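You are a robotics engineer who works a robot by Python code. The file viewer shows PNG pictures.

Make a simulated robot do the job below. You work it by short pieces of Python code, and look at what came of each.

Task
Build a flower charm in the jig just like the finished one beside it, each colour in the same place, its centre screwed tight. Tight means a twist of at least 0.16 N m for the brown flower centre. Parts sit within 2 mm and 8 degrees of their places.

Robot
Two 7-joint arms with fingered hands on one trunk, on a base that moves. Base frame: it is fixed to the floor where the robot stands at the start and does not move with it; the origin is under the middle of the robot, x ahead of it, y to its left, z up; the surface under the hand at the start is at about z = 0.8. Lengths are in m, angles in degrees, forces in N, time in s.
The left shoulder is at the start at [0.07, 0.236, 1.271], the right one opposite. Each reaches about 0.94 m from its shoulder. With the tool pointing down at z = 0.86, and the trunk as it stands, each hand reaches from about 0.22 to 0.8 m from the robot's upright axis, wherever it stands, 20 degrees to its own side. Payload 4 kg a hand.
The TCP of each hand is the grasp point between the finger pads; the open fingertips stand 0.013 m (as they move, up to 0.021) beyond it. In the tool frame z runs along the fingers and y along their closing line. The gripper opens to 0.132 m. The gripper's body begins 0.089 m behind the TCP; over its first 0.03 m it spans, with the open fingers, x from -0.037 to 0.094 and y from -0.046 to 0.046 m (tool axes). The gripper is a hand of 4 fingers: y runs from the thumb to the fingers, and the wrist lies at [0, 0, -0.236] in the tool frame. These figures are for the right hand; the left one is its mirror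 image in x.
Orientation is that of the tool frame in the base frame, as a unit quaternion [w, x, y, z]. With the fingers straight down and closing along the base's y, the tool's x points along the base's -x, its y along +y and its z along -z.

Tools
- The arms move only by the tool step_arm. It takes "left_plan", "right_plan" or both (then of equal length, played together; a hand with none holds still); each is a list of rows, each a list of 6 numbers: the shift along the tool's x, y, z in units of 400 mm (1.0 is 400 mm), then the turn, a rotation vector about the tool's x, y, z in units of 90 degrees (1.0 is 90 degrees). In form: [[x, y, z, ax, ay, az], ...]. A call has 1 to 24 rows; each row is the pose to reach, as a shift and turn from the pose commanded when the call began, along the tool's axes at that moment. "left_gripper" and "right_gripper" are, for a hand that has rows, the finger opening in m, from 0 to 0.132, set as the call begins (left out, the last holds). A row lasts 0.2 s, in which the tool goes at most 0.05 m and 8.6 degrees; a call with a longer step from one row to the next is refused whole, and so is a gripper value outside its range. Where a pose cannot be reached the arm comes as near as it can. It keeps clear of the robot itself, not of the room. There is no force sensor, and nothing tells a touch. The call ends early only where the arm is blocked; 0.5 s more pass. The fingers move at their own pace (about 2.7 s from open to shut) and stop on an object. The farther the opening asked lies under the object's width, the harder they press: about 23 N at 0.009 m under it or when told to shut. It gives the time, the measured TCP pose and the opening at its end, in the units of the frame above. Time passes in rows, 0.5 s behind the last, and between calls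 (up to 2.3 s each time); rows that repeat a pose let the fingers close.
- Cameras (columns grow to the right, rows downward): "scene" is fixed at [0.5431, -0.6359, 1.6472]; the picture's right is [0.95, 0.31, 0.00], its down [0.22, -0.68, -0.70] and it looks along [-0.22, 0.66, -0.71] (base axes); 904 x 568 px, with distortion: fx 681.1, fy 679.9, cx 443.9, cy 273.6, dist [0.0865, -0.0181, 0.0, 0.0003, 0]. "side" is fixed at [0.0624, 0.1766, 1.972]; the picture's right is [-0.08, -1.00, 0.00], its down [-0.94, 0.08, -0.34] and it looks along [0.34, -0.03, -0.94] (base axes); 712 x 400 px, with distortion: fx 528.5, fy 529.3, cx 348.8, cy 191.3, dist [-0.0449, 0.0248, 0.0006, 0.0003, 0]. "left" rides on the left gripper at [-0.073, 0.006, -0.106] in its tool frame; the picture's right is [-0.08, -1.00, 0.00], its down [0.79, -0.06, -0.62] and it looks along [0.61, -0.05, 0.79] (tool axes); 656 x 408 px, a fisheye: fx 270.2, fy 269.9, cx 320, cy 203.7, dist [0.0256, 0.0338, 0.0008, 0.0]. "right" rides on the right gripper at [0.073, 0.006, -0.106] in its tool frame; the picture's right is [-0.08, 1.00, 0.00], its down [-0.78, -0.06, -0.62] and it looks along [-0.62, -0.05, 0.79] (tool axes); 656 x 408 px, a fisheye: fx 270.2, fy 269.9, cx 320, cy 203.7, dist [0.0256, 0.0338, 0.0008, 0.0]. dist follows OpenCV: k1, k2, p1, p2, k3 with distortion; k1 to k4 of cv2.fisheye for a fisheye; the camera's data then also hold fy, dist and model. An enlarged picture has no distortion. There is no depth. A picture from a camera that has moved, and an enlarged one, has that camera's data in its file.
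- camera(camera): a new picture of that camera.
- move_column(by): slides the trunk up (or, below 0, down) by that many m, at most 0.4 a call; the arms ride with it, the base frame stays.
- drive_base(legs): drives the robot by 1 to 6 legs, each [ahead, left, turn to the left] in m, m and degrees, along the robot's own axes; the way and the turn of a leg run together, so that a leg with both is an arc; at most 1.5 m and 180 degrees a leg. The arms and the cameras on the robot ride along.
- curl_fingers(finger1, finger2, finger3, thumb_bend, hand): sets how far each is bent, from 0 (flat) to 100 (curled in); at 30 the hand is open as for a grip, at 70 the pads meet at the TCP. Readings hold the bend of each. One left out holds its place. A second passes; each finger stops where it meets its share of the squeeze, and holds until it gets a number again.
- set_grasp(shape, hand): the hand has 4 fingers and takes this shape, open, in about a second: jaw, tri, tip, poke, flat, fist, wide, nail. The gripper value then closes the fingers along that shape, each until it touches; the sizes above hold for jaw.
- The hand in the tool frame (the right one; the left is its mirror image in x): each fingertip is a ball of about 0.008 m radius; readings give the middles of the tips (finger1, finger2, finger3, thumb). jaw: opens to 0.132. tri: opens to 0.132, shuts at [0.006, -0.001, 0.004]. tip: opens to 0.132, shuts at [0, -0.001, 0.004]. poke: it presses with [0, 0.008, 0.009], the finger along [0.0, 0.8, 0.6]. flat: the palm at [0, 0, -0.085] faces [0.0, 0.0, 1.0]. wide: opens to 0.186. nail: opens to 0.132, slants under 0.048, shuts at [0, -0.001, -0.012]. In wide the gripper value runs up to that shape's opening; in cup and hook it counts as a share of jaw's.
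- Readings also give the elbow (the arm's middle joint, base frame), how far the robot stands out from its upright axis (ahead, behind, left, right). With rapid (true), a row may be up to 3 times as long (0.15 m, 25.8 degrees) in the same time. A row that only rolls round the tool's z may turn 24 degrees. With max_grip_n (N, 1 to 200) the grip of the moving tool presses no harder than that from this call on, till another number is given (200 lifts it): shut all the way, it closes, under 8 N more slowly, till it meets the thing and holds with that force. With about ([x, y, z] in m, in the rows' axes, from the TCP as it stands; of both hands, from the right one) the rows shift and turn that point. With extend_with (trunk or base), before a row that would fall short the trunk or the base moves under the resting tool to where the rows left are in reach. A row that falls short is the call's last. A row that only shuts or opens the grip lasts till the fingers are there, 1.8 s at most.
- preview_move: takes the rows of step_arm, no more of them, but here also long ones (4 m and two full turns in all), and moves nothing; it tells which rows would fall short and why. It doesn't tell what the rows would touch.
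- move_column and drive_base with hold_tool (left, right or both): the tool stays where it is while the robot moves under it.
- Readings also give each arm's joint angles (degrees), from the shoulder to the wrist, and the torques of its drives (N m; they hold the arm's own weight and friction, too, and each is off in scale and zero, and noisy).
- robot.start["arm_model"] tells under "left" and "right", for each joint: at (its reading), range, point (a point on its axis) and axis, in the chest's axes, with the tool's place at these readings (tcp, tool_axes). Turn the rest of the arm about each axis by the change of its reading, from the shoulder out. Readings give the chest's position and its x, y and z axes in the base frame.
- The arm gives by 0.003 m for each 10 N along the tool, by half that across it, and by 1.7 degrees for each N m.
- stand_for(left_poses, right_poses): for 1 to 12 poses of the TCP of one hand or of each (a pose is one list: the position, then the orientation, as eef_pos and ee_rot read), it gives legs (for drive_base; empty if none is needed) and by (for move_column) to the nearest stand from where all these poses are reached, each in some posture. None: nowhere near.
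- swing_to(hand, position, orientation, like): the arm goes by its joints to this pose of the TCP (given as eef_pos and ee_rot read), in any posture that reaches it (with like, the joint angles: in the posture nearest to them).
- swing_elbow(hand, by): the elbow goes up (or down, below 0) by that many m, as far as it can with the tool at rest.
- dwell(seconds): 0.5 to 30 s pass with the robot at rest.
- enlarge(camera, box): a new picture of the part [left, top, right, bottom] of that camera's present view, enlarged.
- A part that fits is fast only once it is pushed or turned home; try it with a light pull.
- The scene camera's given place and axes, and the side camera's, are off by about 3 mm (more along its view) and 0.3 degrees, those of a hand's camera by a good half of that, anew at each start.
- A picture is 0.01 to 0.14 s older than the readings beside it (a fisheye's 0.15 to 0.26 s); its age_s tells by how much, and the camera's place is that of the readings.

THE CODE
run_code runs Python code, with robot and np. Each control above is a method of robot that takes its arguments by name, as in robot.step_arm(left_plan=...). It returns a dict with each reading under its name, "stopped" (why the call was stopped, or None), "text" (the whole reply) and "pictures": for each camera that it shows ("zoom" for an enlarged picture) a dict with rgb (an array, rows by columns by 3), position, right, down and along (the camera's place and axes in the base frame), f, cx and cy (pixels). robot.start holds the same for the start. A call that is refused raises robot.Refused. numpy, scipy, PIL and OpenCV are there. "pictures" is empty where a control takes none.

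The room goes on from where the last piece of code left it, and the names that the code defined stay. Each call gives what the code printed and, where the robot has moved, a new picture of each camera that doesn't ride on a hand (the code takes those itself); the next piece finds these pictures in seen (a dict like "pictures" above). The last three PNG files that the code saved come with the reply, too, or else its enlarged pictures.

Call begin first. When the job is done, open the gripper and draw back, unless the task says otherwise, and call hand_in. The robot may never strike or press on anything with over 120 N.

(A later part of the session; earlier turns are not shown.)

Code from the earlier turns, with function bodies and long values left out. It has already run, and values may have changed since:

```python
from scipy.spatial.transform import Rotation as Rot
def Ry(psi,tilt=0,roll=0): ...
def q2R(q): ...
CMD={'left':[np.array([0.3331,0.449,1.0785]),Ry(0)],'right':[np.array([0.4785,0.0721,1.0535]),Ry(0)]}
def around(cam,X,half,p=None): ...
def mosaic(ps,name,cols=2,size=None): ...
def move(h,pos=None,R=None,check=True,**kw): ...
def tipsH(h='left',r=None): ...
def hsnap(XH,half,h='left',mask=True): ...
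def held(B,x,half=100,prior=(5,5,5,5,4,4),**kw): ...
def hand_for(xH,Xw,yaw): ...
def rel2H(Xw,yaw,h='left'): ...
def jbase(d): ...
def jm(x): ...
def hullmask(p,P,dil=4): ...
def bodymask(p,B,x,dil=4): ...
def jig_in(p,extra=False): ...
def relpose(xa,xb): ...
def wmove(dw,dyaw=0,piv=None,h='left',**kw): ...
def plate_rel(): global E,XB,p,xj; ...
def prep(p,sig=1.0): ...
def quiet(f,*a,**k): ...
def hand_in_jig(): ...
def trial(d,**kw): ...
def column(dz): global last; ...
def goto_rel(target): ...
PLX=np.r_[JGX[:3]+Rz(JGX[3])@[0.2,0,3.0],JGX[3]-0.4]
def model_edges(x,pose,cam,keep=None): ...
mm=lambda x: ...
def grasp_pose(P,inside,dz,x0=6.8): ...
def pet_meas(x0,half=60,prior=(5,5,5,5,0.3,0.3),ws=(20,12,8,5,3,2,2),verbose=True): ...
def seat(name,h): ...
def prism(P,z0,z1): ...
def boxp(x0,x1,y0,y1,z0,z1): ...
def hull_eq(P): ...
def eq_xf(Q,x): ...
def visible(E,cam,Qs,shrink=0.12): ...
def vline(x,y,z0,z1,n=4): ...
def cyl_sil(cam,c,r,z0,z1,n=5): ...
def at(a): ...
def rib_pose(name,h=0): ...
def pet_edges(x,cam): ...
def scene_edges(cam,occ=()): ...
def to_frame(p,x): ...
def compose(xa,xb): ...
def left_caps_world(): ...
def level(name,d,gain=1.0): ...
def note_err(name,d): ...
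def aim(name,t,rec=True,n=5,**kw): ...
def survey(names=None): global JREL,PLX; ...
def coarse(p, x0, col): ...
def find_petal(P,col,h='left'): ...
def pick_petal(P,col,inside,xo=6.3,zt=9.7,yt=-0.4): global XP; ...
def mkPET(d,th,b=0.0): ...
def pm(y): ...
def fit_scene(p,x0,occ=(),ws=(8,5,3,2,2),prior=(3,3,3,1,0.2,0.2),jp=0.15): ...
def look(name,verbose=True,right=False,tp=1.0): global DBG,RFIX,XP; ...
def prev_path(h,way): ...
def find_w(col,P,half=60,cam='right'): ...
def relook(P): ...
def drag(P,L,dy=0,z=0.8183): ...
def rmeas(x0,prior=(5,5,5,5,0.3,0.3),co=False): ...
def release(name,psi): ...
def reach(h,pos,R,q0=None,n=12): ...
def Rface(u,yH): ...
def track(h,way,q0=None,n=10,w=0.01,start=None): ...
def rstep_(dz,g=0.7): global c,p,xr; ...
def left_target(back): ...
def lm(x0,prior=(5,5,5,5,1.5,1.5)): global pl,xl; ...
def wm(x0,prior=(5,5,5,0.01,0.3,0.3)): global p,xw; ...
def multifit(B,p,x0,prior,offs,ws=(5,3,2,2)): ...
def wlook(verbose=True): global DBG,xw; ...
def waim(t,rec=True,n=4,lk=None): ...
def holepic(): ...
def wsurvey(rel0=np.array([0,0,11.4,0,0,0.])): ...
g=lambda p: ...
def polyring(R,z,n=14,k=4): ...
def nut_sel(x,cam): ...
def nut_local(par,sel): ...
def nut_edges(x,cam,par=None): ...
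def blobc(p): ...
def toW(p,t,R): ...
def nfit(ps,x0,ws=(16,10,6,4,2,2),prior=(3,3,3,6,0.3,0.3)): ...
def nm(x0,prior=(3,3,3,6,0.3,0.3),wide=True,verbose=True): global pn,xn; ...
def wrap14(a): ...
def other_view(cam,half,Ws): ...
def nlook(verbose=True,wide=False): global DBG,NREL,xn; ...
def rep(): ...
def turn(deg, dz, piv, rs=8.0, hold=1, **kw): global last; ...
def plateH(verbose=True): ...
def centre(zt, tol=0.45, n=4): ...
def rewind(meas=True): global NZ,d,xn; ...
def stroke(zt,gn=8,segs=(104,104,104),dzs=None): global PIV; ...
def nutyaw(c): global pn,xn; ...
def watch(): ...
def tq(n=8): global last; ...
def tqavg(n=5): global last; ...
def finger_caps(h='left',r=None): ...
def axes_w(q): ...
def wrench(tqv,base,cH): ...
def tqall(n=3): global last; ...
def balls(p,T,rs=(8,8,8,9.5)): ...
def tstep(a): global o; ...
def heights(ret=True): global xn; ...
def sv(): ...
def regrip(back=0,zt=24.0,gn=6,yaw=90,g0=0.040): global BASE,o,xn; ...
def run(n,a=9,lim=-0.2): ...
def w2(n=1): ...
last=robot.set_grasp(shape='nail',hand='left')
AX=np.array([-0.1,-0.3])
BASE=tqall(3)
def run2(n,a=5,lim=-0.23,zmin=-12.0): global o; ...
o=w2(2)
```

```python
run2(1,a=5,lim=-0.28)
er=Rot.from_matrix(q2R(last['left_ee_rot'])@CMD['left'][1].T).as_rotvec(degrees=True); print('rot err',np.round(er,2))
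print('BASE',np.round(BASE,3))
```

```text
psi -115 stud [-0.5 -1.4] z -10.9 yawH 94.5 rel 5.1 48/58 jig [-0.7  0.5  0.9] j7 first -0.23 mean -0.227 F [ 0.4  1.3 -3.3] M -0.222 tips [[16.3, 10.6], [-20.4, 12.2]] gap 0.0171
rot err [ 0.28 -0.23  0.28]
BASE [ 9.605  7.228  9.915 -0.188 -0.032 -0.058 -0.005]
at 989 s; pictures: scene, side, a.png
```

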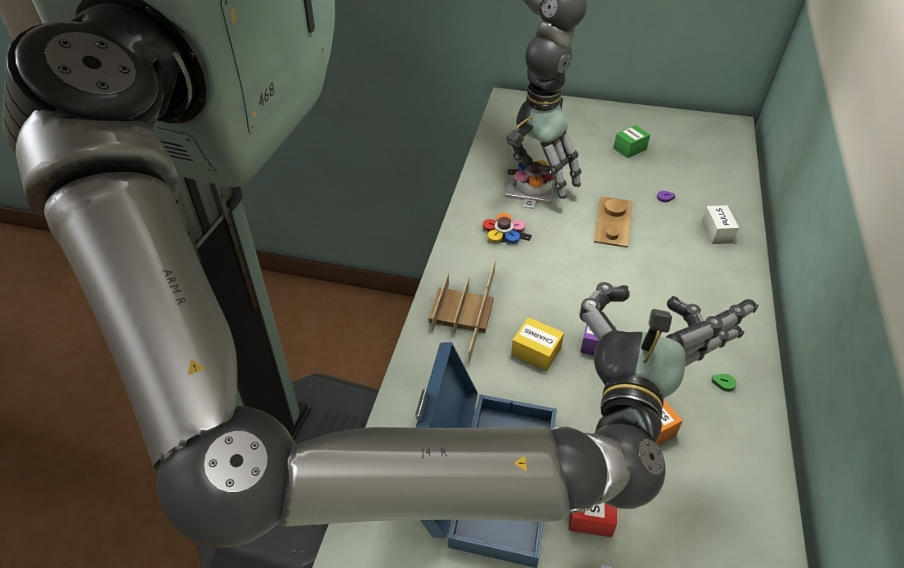

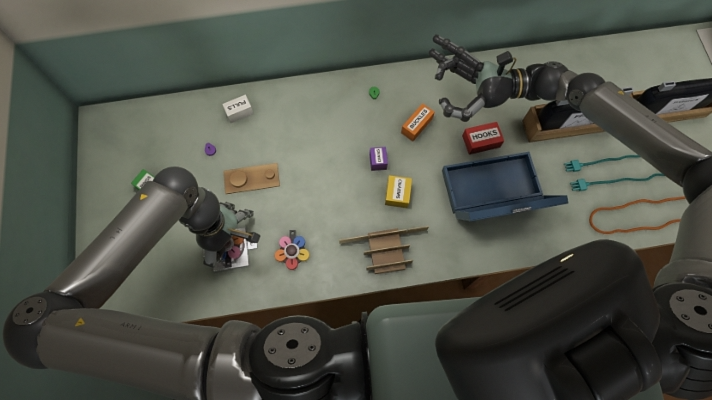

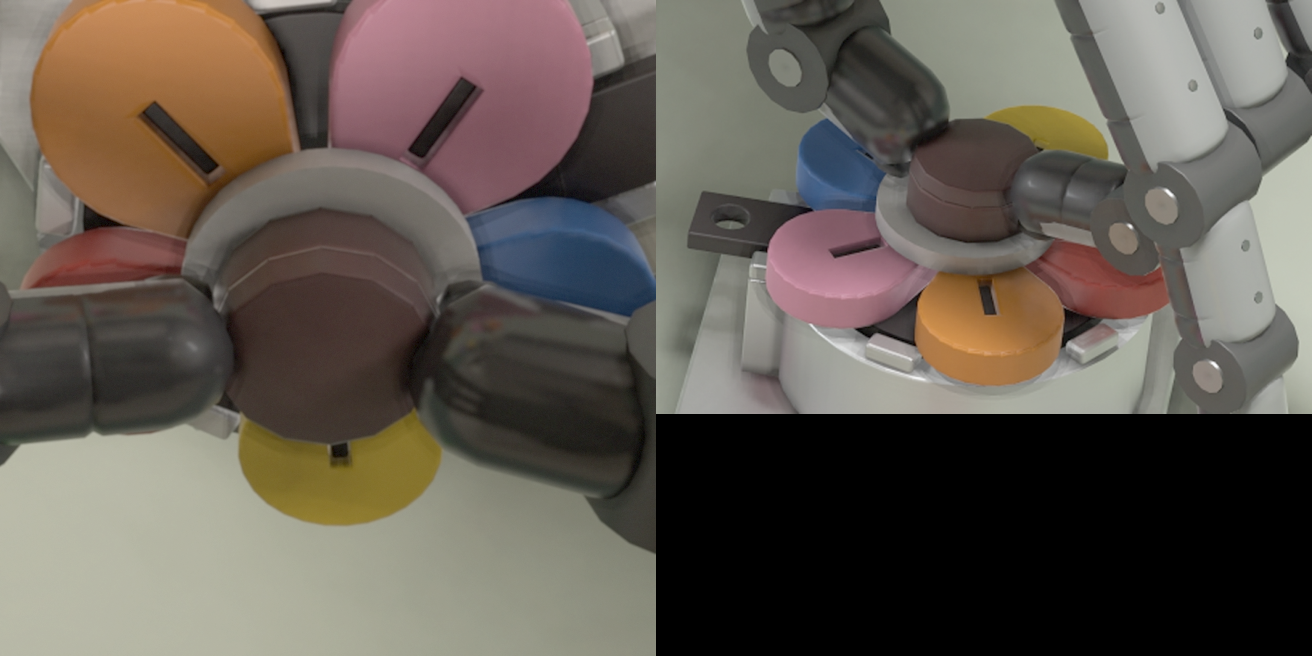

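```python
turn(-2,0,0.7*(o['c'][:2]-[-0.3,0.6]),hold=2); o=w2(2)
wmove([0.6,-0.4,0],step=0.0008,hold=2); o=w2(2)
mosaic([g(hsnap(o['c']+[0,0,6],75)),g(around('scene',PLX[:3]*1e-3+[0.004,0.005,0.012],20))],'a.png',size=656)
```

```text
psi -113 stud [-0.8 -1.5] z -11.1 yawH 95.7 rel 5.6 52/59 jig [-0.4  0.4  0.7] j7 first -0.04 mean -0.010 F [ 0.7  0.2 -3. ] M -0.006 tips [[16.3, 10.6], [-20.4, 12.2]] gap 0.0171
psi -113 stud [-0.9 -1.6] z -11.0 yawH 95.9 rel 5.9 52/58 jig [-0.4  0.4  0.6] j7 first 0.00 mean 0.020 F [ 1.5  1.1 -3.1] M 0.024 tips [[16.3, 10.6], [-20.4, 12.2]] gap 0.0171
at 993 s; pictures: scene, side, a.png
```

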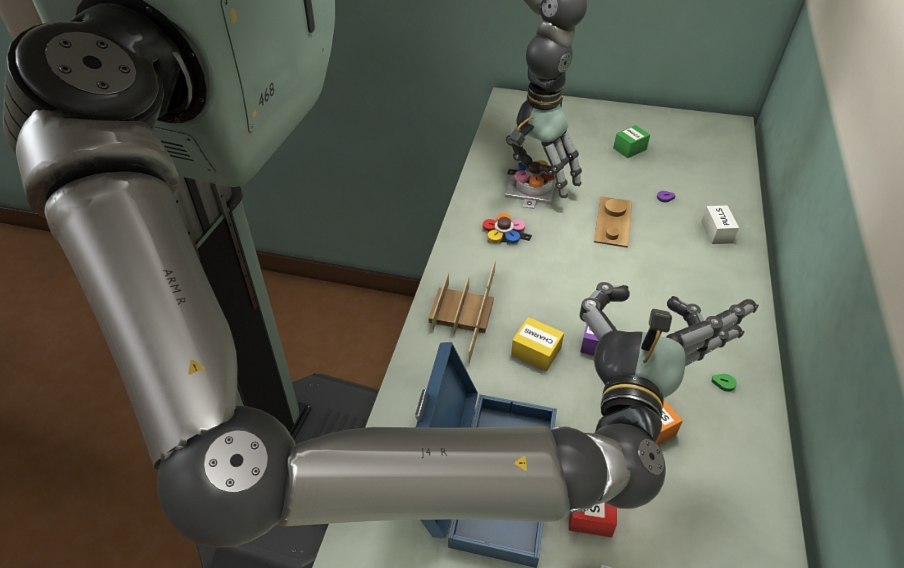

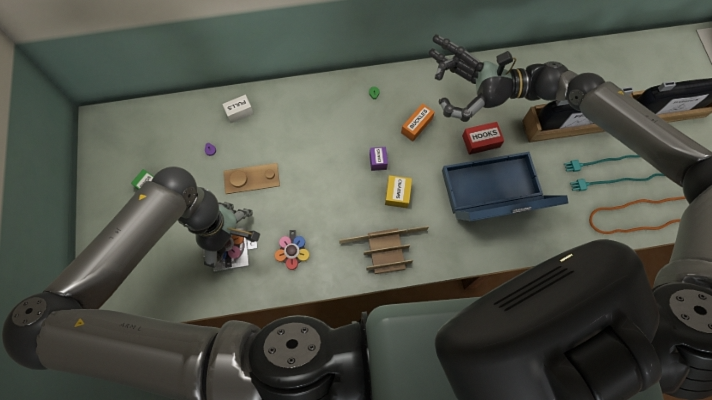

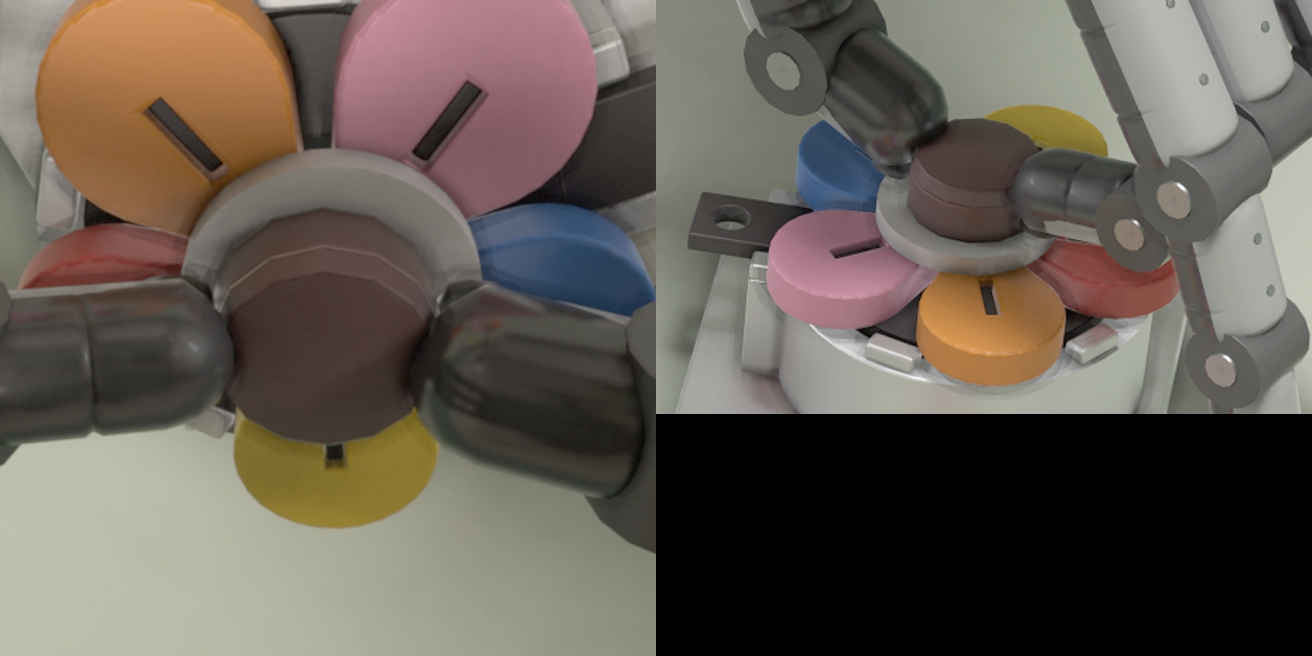

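```python
move('left',grip=0.040,hold=7)
print(np.round(tipsH(),1), last['left_finger_gap'])
c,xs,pw,Es=plateH()
wmove([0,0,16],step=0.004,hold=4)
w=heights()
c,xs,pw,Es=plateH()
mosaic([g(hsnap(c+[0,0,0],100)),g(around('scene',PLX[:3]*1e-3+[0.004,0.005,0.012],22))],'a.png',size=656)
```

```text
left t 995.5 pos [0.3734, 0.4204, 0.8456] yaw -112.4 err mm [ 0.2 -1.1  0. ] deg [-0.2 -0.1  0.1] gap 0.0397 stop None q [53.9, 78.8, -79.3, 113.0, -68.8, -15.7, 98.2]
[[ 22.9  94.3   6.2]
 [  0.7  27.7  11. ]
 [-23.6 101.   10.9]
 [  0.2 -29.9  11.8]] 0.0397
psi -113 nut bottom in H [-1.43 -1.93  1.22] tilt [-0.07  0.07] jig [-0.19  0.43  0.58] 263 368
left [-0.11 -0.14 11.53  1.88  0.84] joint [-0.04  0.06 11.19  1.12  1.27] yaw 160.6 | inl 300 237 188 163 244 xn [  0.   -1.4 -15.1  96.1  -1.2   1.6] jig [-0.2  0.3  0.7]
   washer [ 0.76  0.13 11.58 -0.   -0.46 -0.27] 172 208 nut [  0.03  -0.06  11.19 160.59  -1.51   0.76] rel 6.3
psi -113 nut bottom in H [ -0.13  -1.35 -15.26] tilt [-0.09  0.05] jig [-0.19  0.28  0.78] 299 412
at 997 s; pictures: scene, side, a.png
```

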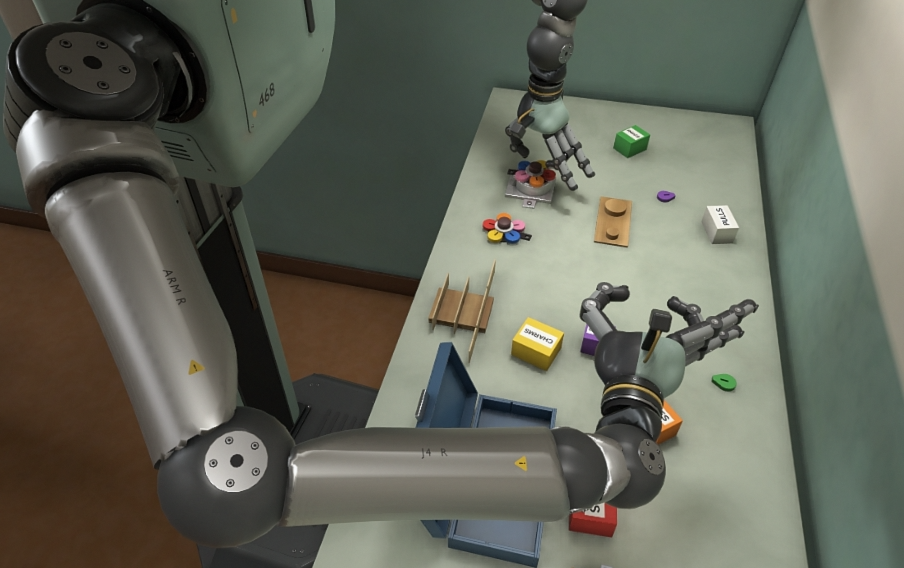

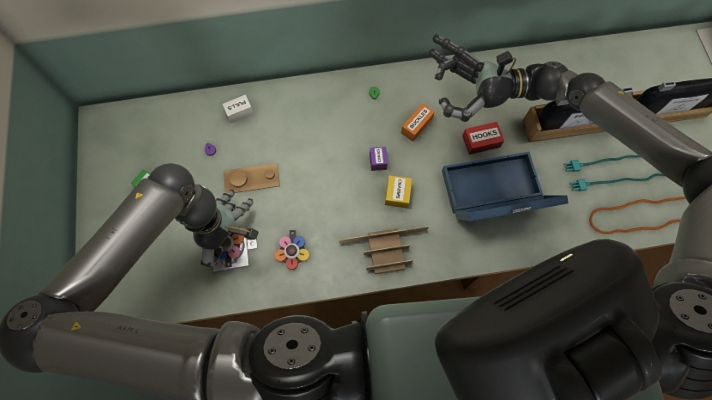

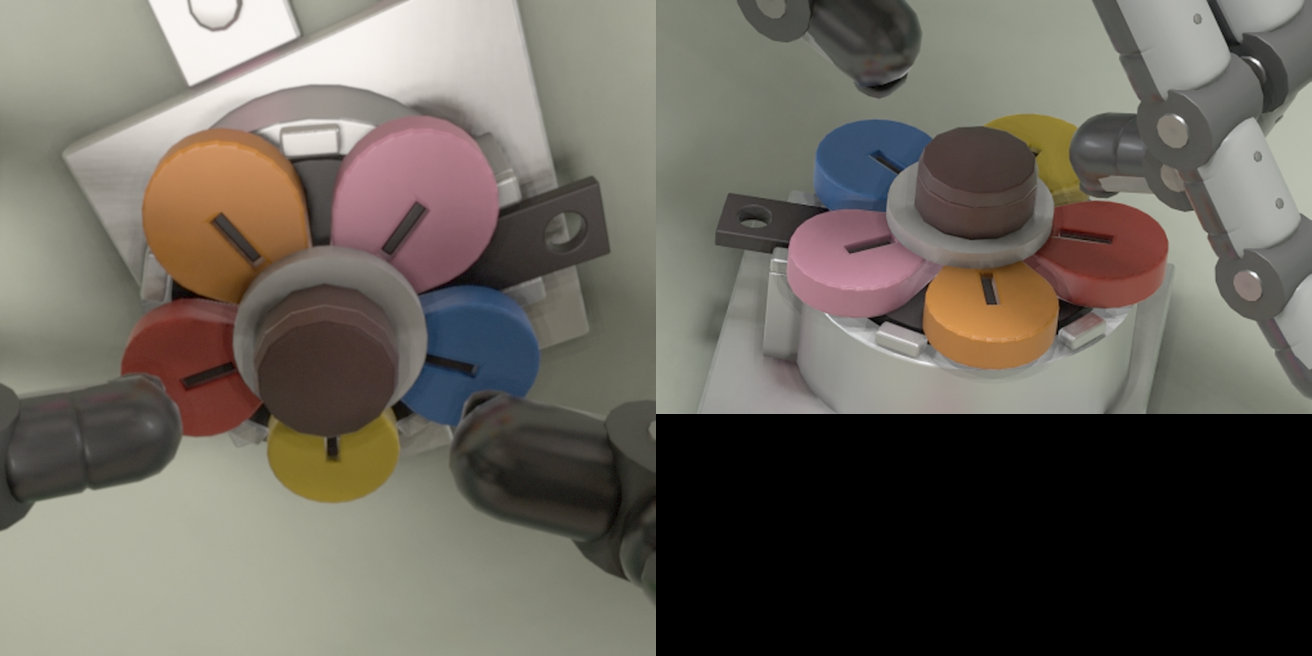

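```python
wmove([0,0,10],step=0.005,hold=4,grip=0.07)
move('left',hold=6)
r_=survey()
```

```text
left t 1000.4 pos [0.3747, 0.4228, 0.8732] yaw -112.4 err mm [1.5 1.3 1.6] deg [-0.2 -0.1  0.1] gap 0.0703 stop None q [56.0, 80.4, -77.2, 115.6, -72.8, -13.8, 100.0]
JREL [-0.28  0.18 -3.    0.93  0.    0.  ] PLX [372.  422.5 836.4 183.4] 388 558
orange [-0.15  0.04  0.04  0.03 -0.03  0.06] 66 83
pink [-0.12  0.06  0.16 -0.13 -0.36 -0.15] 70 85
red [-0.12 -0.21  0.04  0.33 -0.25 -0.09] 72 79
blue [ 0.18  0.17  0.12 -2.19  0.01 -0.1 ] 63 79
yellow [ 0.04  0.08  0.08 -0.69 -0.08 -0.23] 54 58
at 1000 s; pictures: scene, side, 2118_zoom.png, 2120_zoom.png
```

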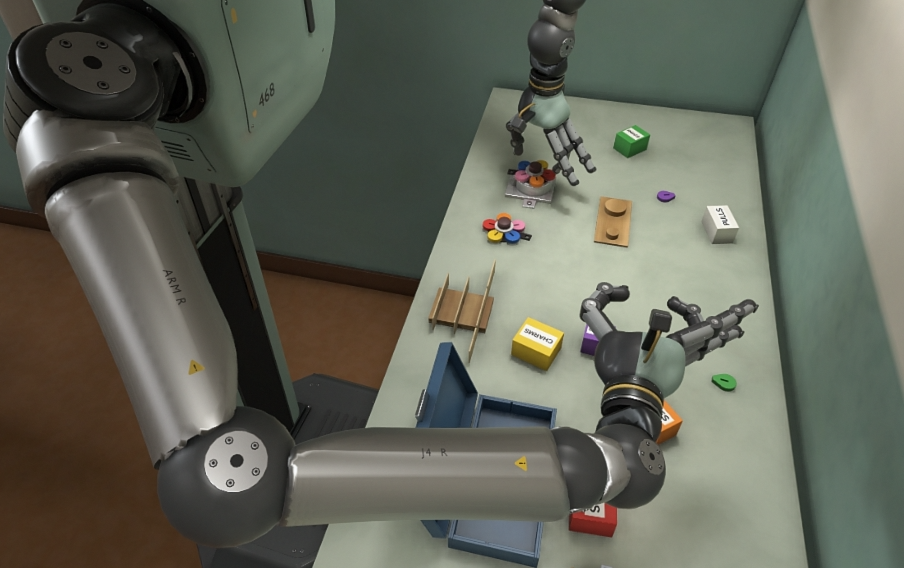

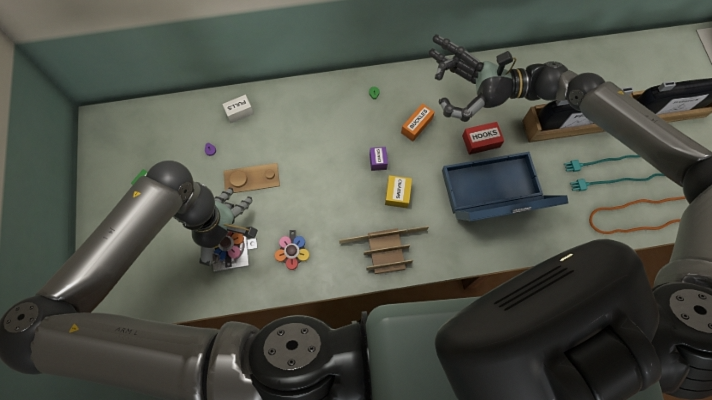

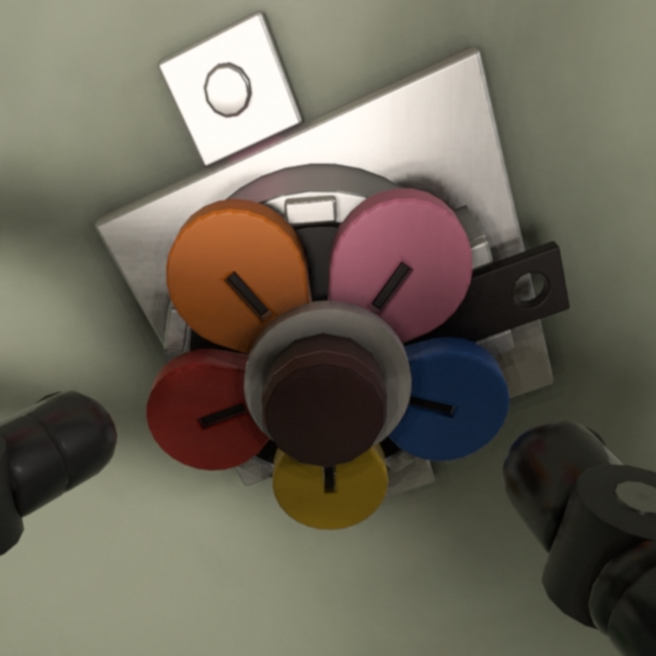

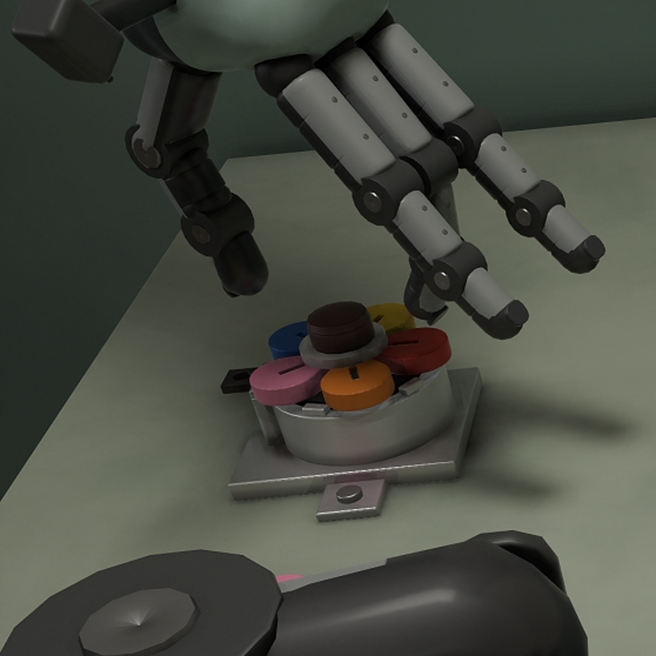

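```python
print([k for k in last if 'elbow' in k or 'stand' in k or 'out' in k])
def el():
    print({k:last[k] for k in last if 'elbow' in k or 'out' in k})
el()
wmove([0,0,40],step=0.01,hold=2); el()
move('left',CMD['left'][0]+[0,0,0.01],Ry(200),hold=2); el()
```

```text
['left_elbow', 'right_elbow', "left joints allow a turn about the tool's z of", 'stands out']
{'left_elbow': [0.1465, 0.5722, 1.2727], 'right_elbow': [0.306, -0.4531, 1.1767], "left joints allow a turn about the tool's z of": [270.0, -70.0], 'stands out': [0.71, 0.288, 0.646, 0.527]}
{'left_elbow': [0.14, 0.5751, 1.2853], 'right_elbow': [0.306, -0.4531, 1.1767], "left joints allow a turn about the tool's z of": [270.0, -60.0], 'stands out': [0.71, 0.288, 0.649, 0.527]}
left t 1003.6 pos [0.3742, 0.4224, 0.9196] yaw -159.9 err mm [ 1.   0.9 -2. ] deg [-0.1 -0.4  0.1] gap 0.0703 stop None q [59.2, 82.7, -72.3, 119.9, -80.1, -9.9, 55.8]
{'left_elbow': [0.1366, 0.5769, 1.2843], 'right_elbow': [0.306, -0.4531, 1.1767], "left joints allow a turn about the tool's z of": [220.0, -110.0], 'stands out': [0.711, 0.288, 0.649, 0.527]}
at 1004 s; pictures: scene, side
```

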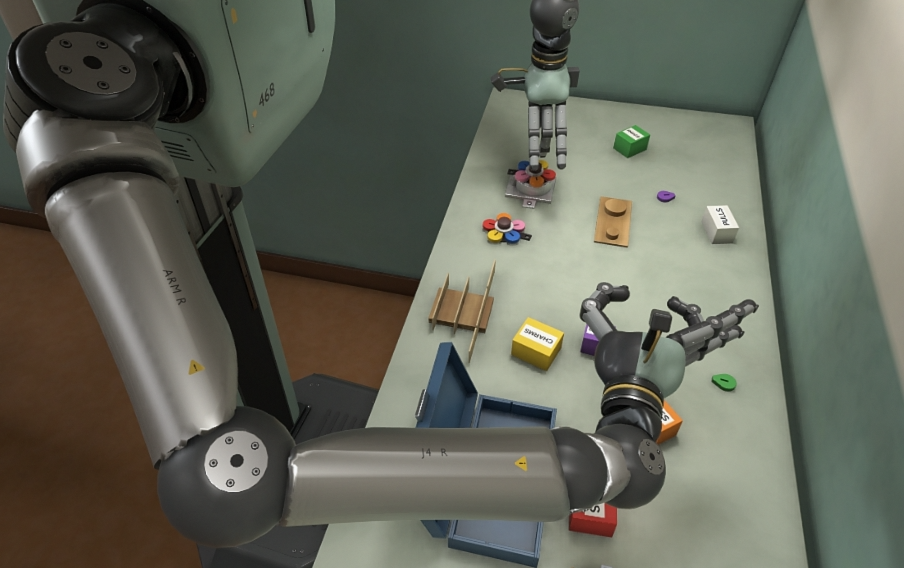

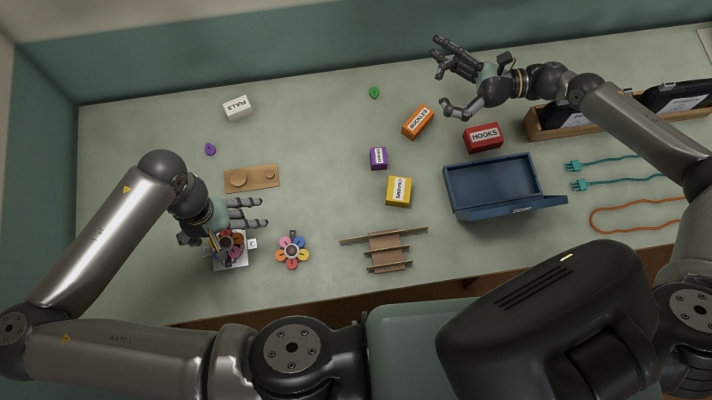

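```python
move('left',[0.42,0.44,0.99],Ry(180),hold=1); el()
move('left',[0.54,0.46,1.02],Ry(180),grip=0.125,hold=6); el()
move('right',grip=0.125,hold=10)
sc=robot.camera(camera='scene')['pictures']['scene']['rgb']; sd=robot.camera(camera='side')['pictures']['side']['rgb']
s0=robot.start['pictures']['scene']['rgb']; d0=robot.start['pictures']['side']['rgb']
from PIL import Image
Image.fromarray(np.vstack([s0,sc])).save('cmp_scene.png')
Image.fromarray(np.vstack([d0,sd])).resize((1068,1200),Image.LANCZOS).save('cmp_side.png')
mosaic([g(around('side',np.array([0.372,0.4225,0.845]),28)),g(around('side',np.array([0.349,0.281,0.815]),28)),g(around('scene',np.array([0.372,0.4225,0.845]),36)),g(around('scene',np.array([0.349,0.281,0.815]),36))],'a.png',size=656)
```

```text
left t 1004.9 pos [0.4219, 0.4411, 0.9925] yaw -179.9 err mm [1.9 1.1 2.5] deg [-0.1 -0.1  0.1] gap 0.0703 stop None q [105.1, 78.6, -108.8, 113.3, -84.9, 1.1, 34.5]
{'left_elbow': [0.166, 0.5714, 1.3308], 'right_elbow': [0.306, -0.4531, 1.1767], "left joints allow a turn about the tool's z of": [200.0, -130.0], 'stands out': [0.711, 0.288, 0.643, 0.527]}
left t 1006.9 pos [0.5402, 0.4615, 1.0215] yaw -179.7 err mm [0.2 1.5 1.5] deg [-0.1  0.   0.3] gap 0.1254 stop None q [114.7, 59.2, -123.1, 86.1, -79.0, 13.0, 24.9]
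{'left_elbow': [0.2594, 0.5197, 1.3796], 'right_elbow': [0.305, -0.4564, 1.1777], "left joints allow a turn about the tool's z of": [200.0, -150.0], 'stands out': [0.71, 0.288, 0.597, 0.529]}
right t 1011.5 pos [0.5969, -0.043, 1.0517] yaw -89.5 err mm [-3.1 -3.   1.7] deg [-0.  -0.3  0.1] gap 0.1256 stop None q [58.1, 43.9, -77.9, 78.4, -15.4, 55.1, 143.3]
at 1012 s; pictures: scene, side, cmp_scene.png, cmp_side.png, a.png
```

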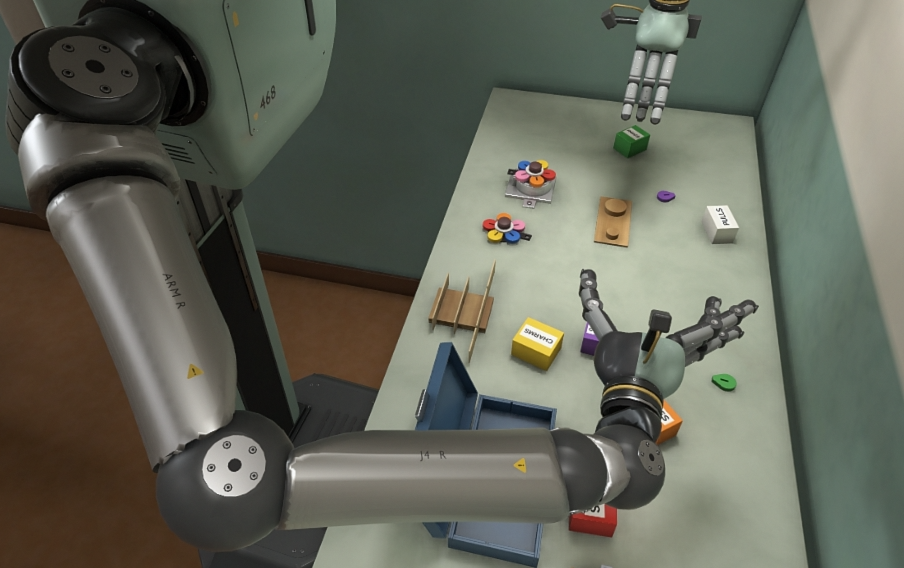

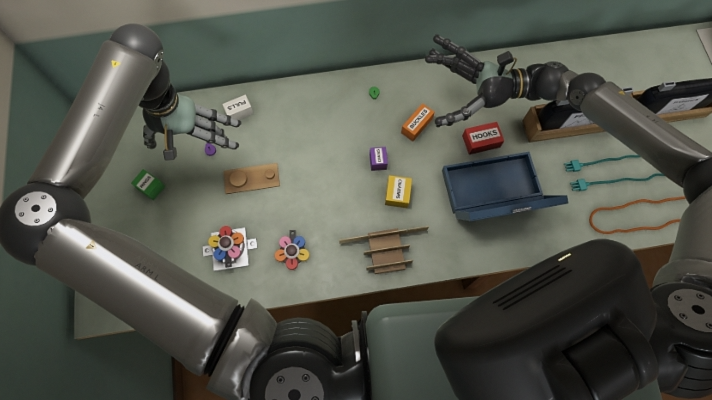

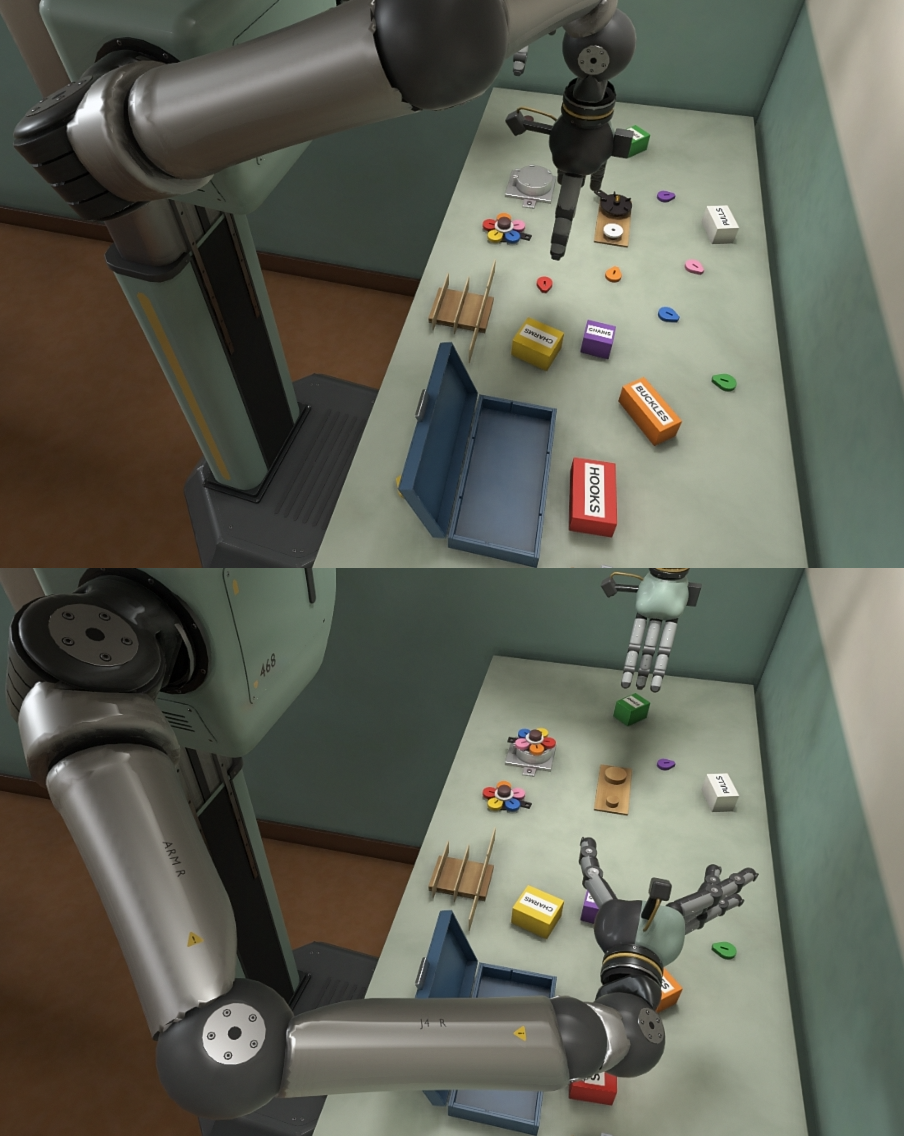

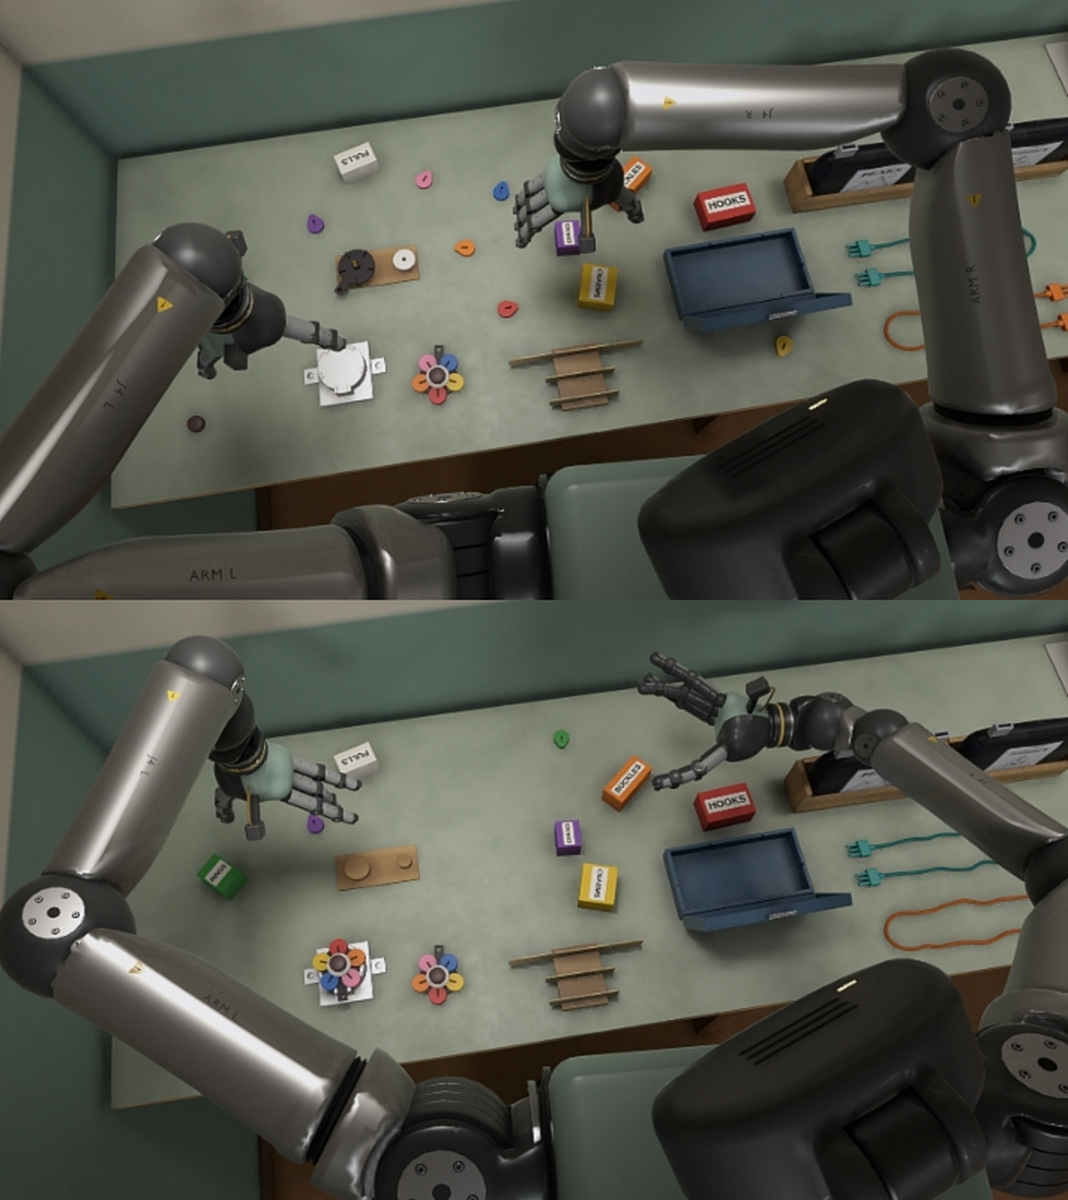

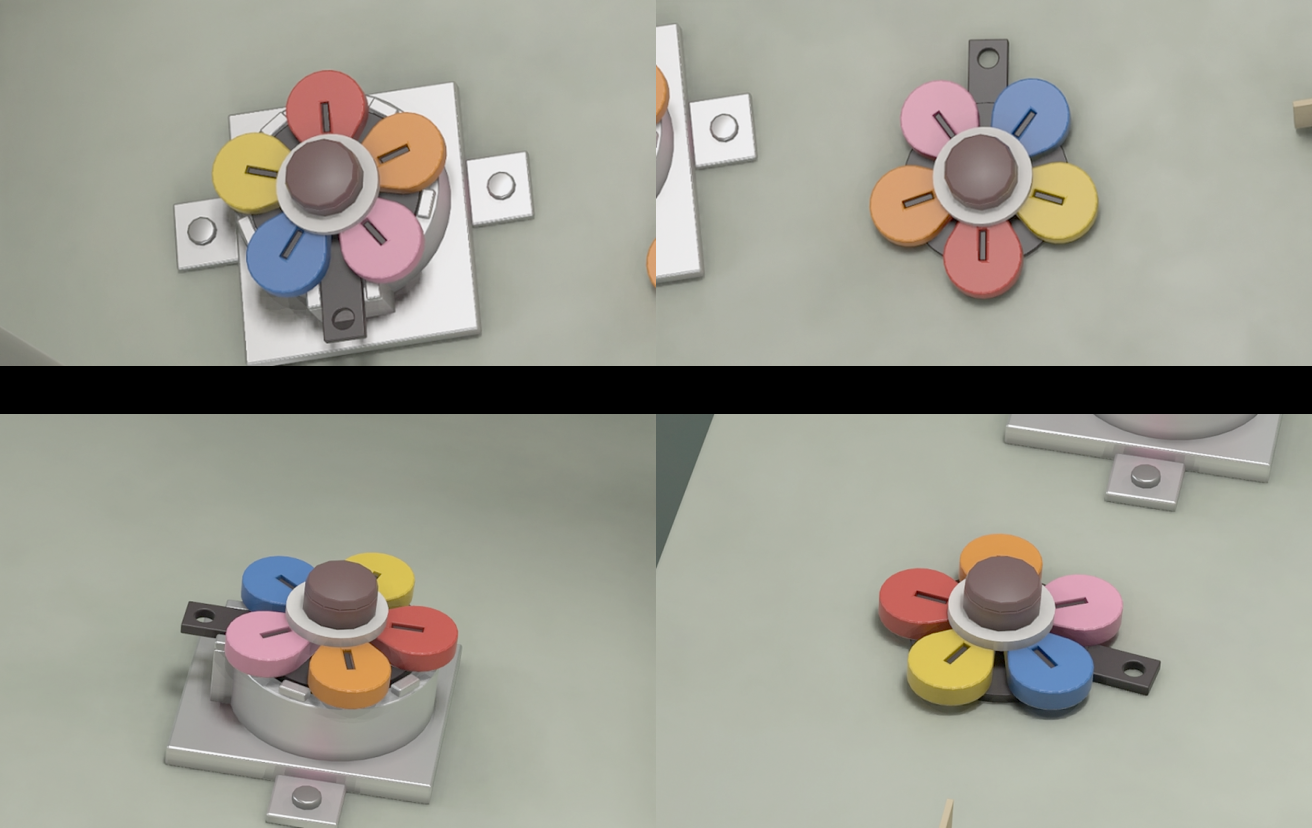

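Request:
hand_in()

```text
Handed in.
```

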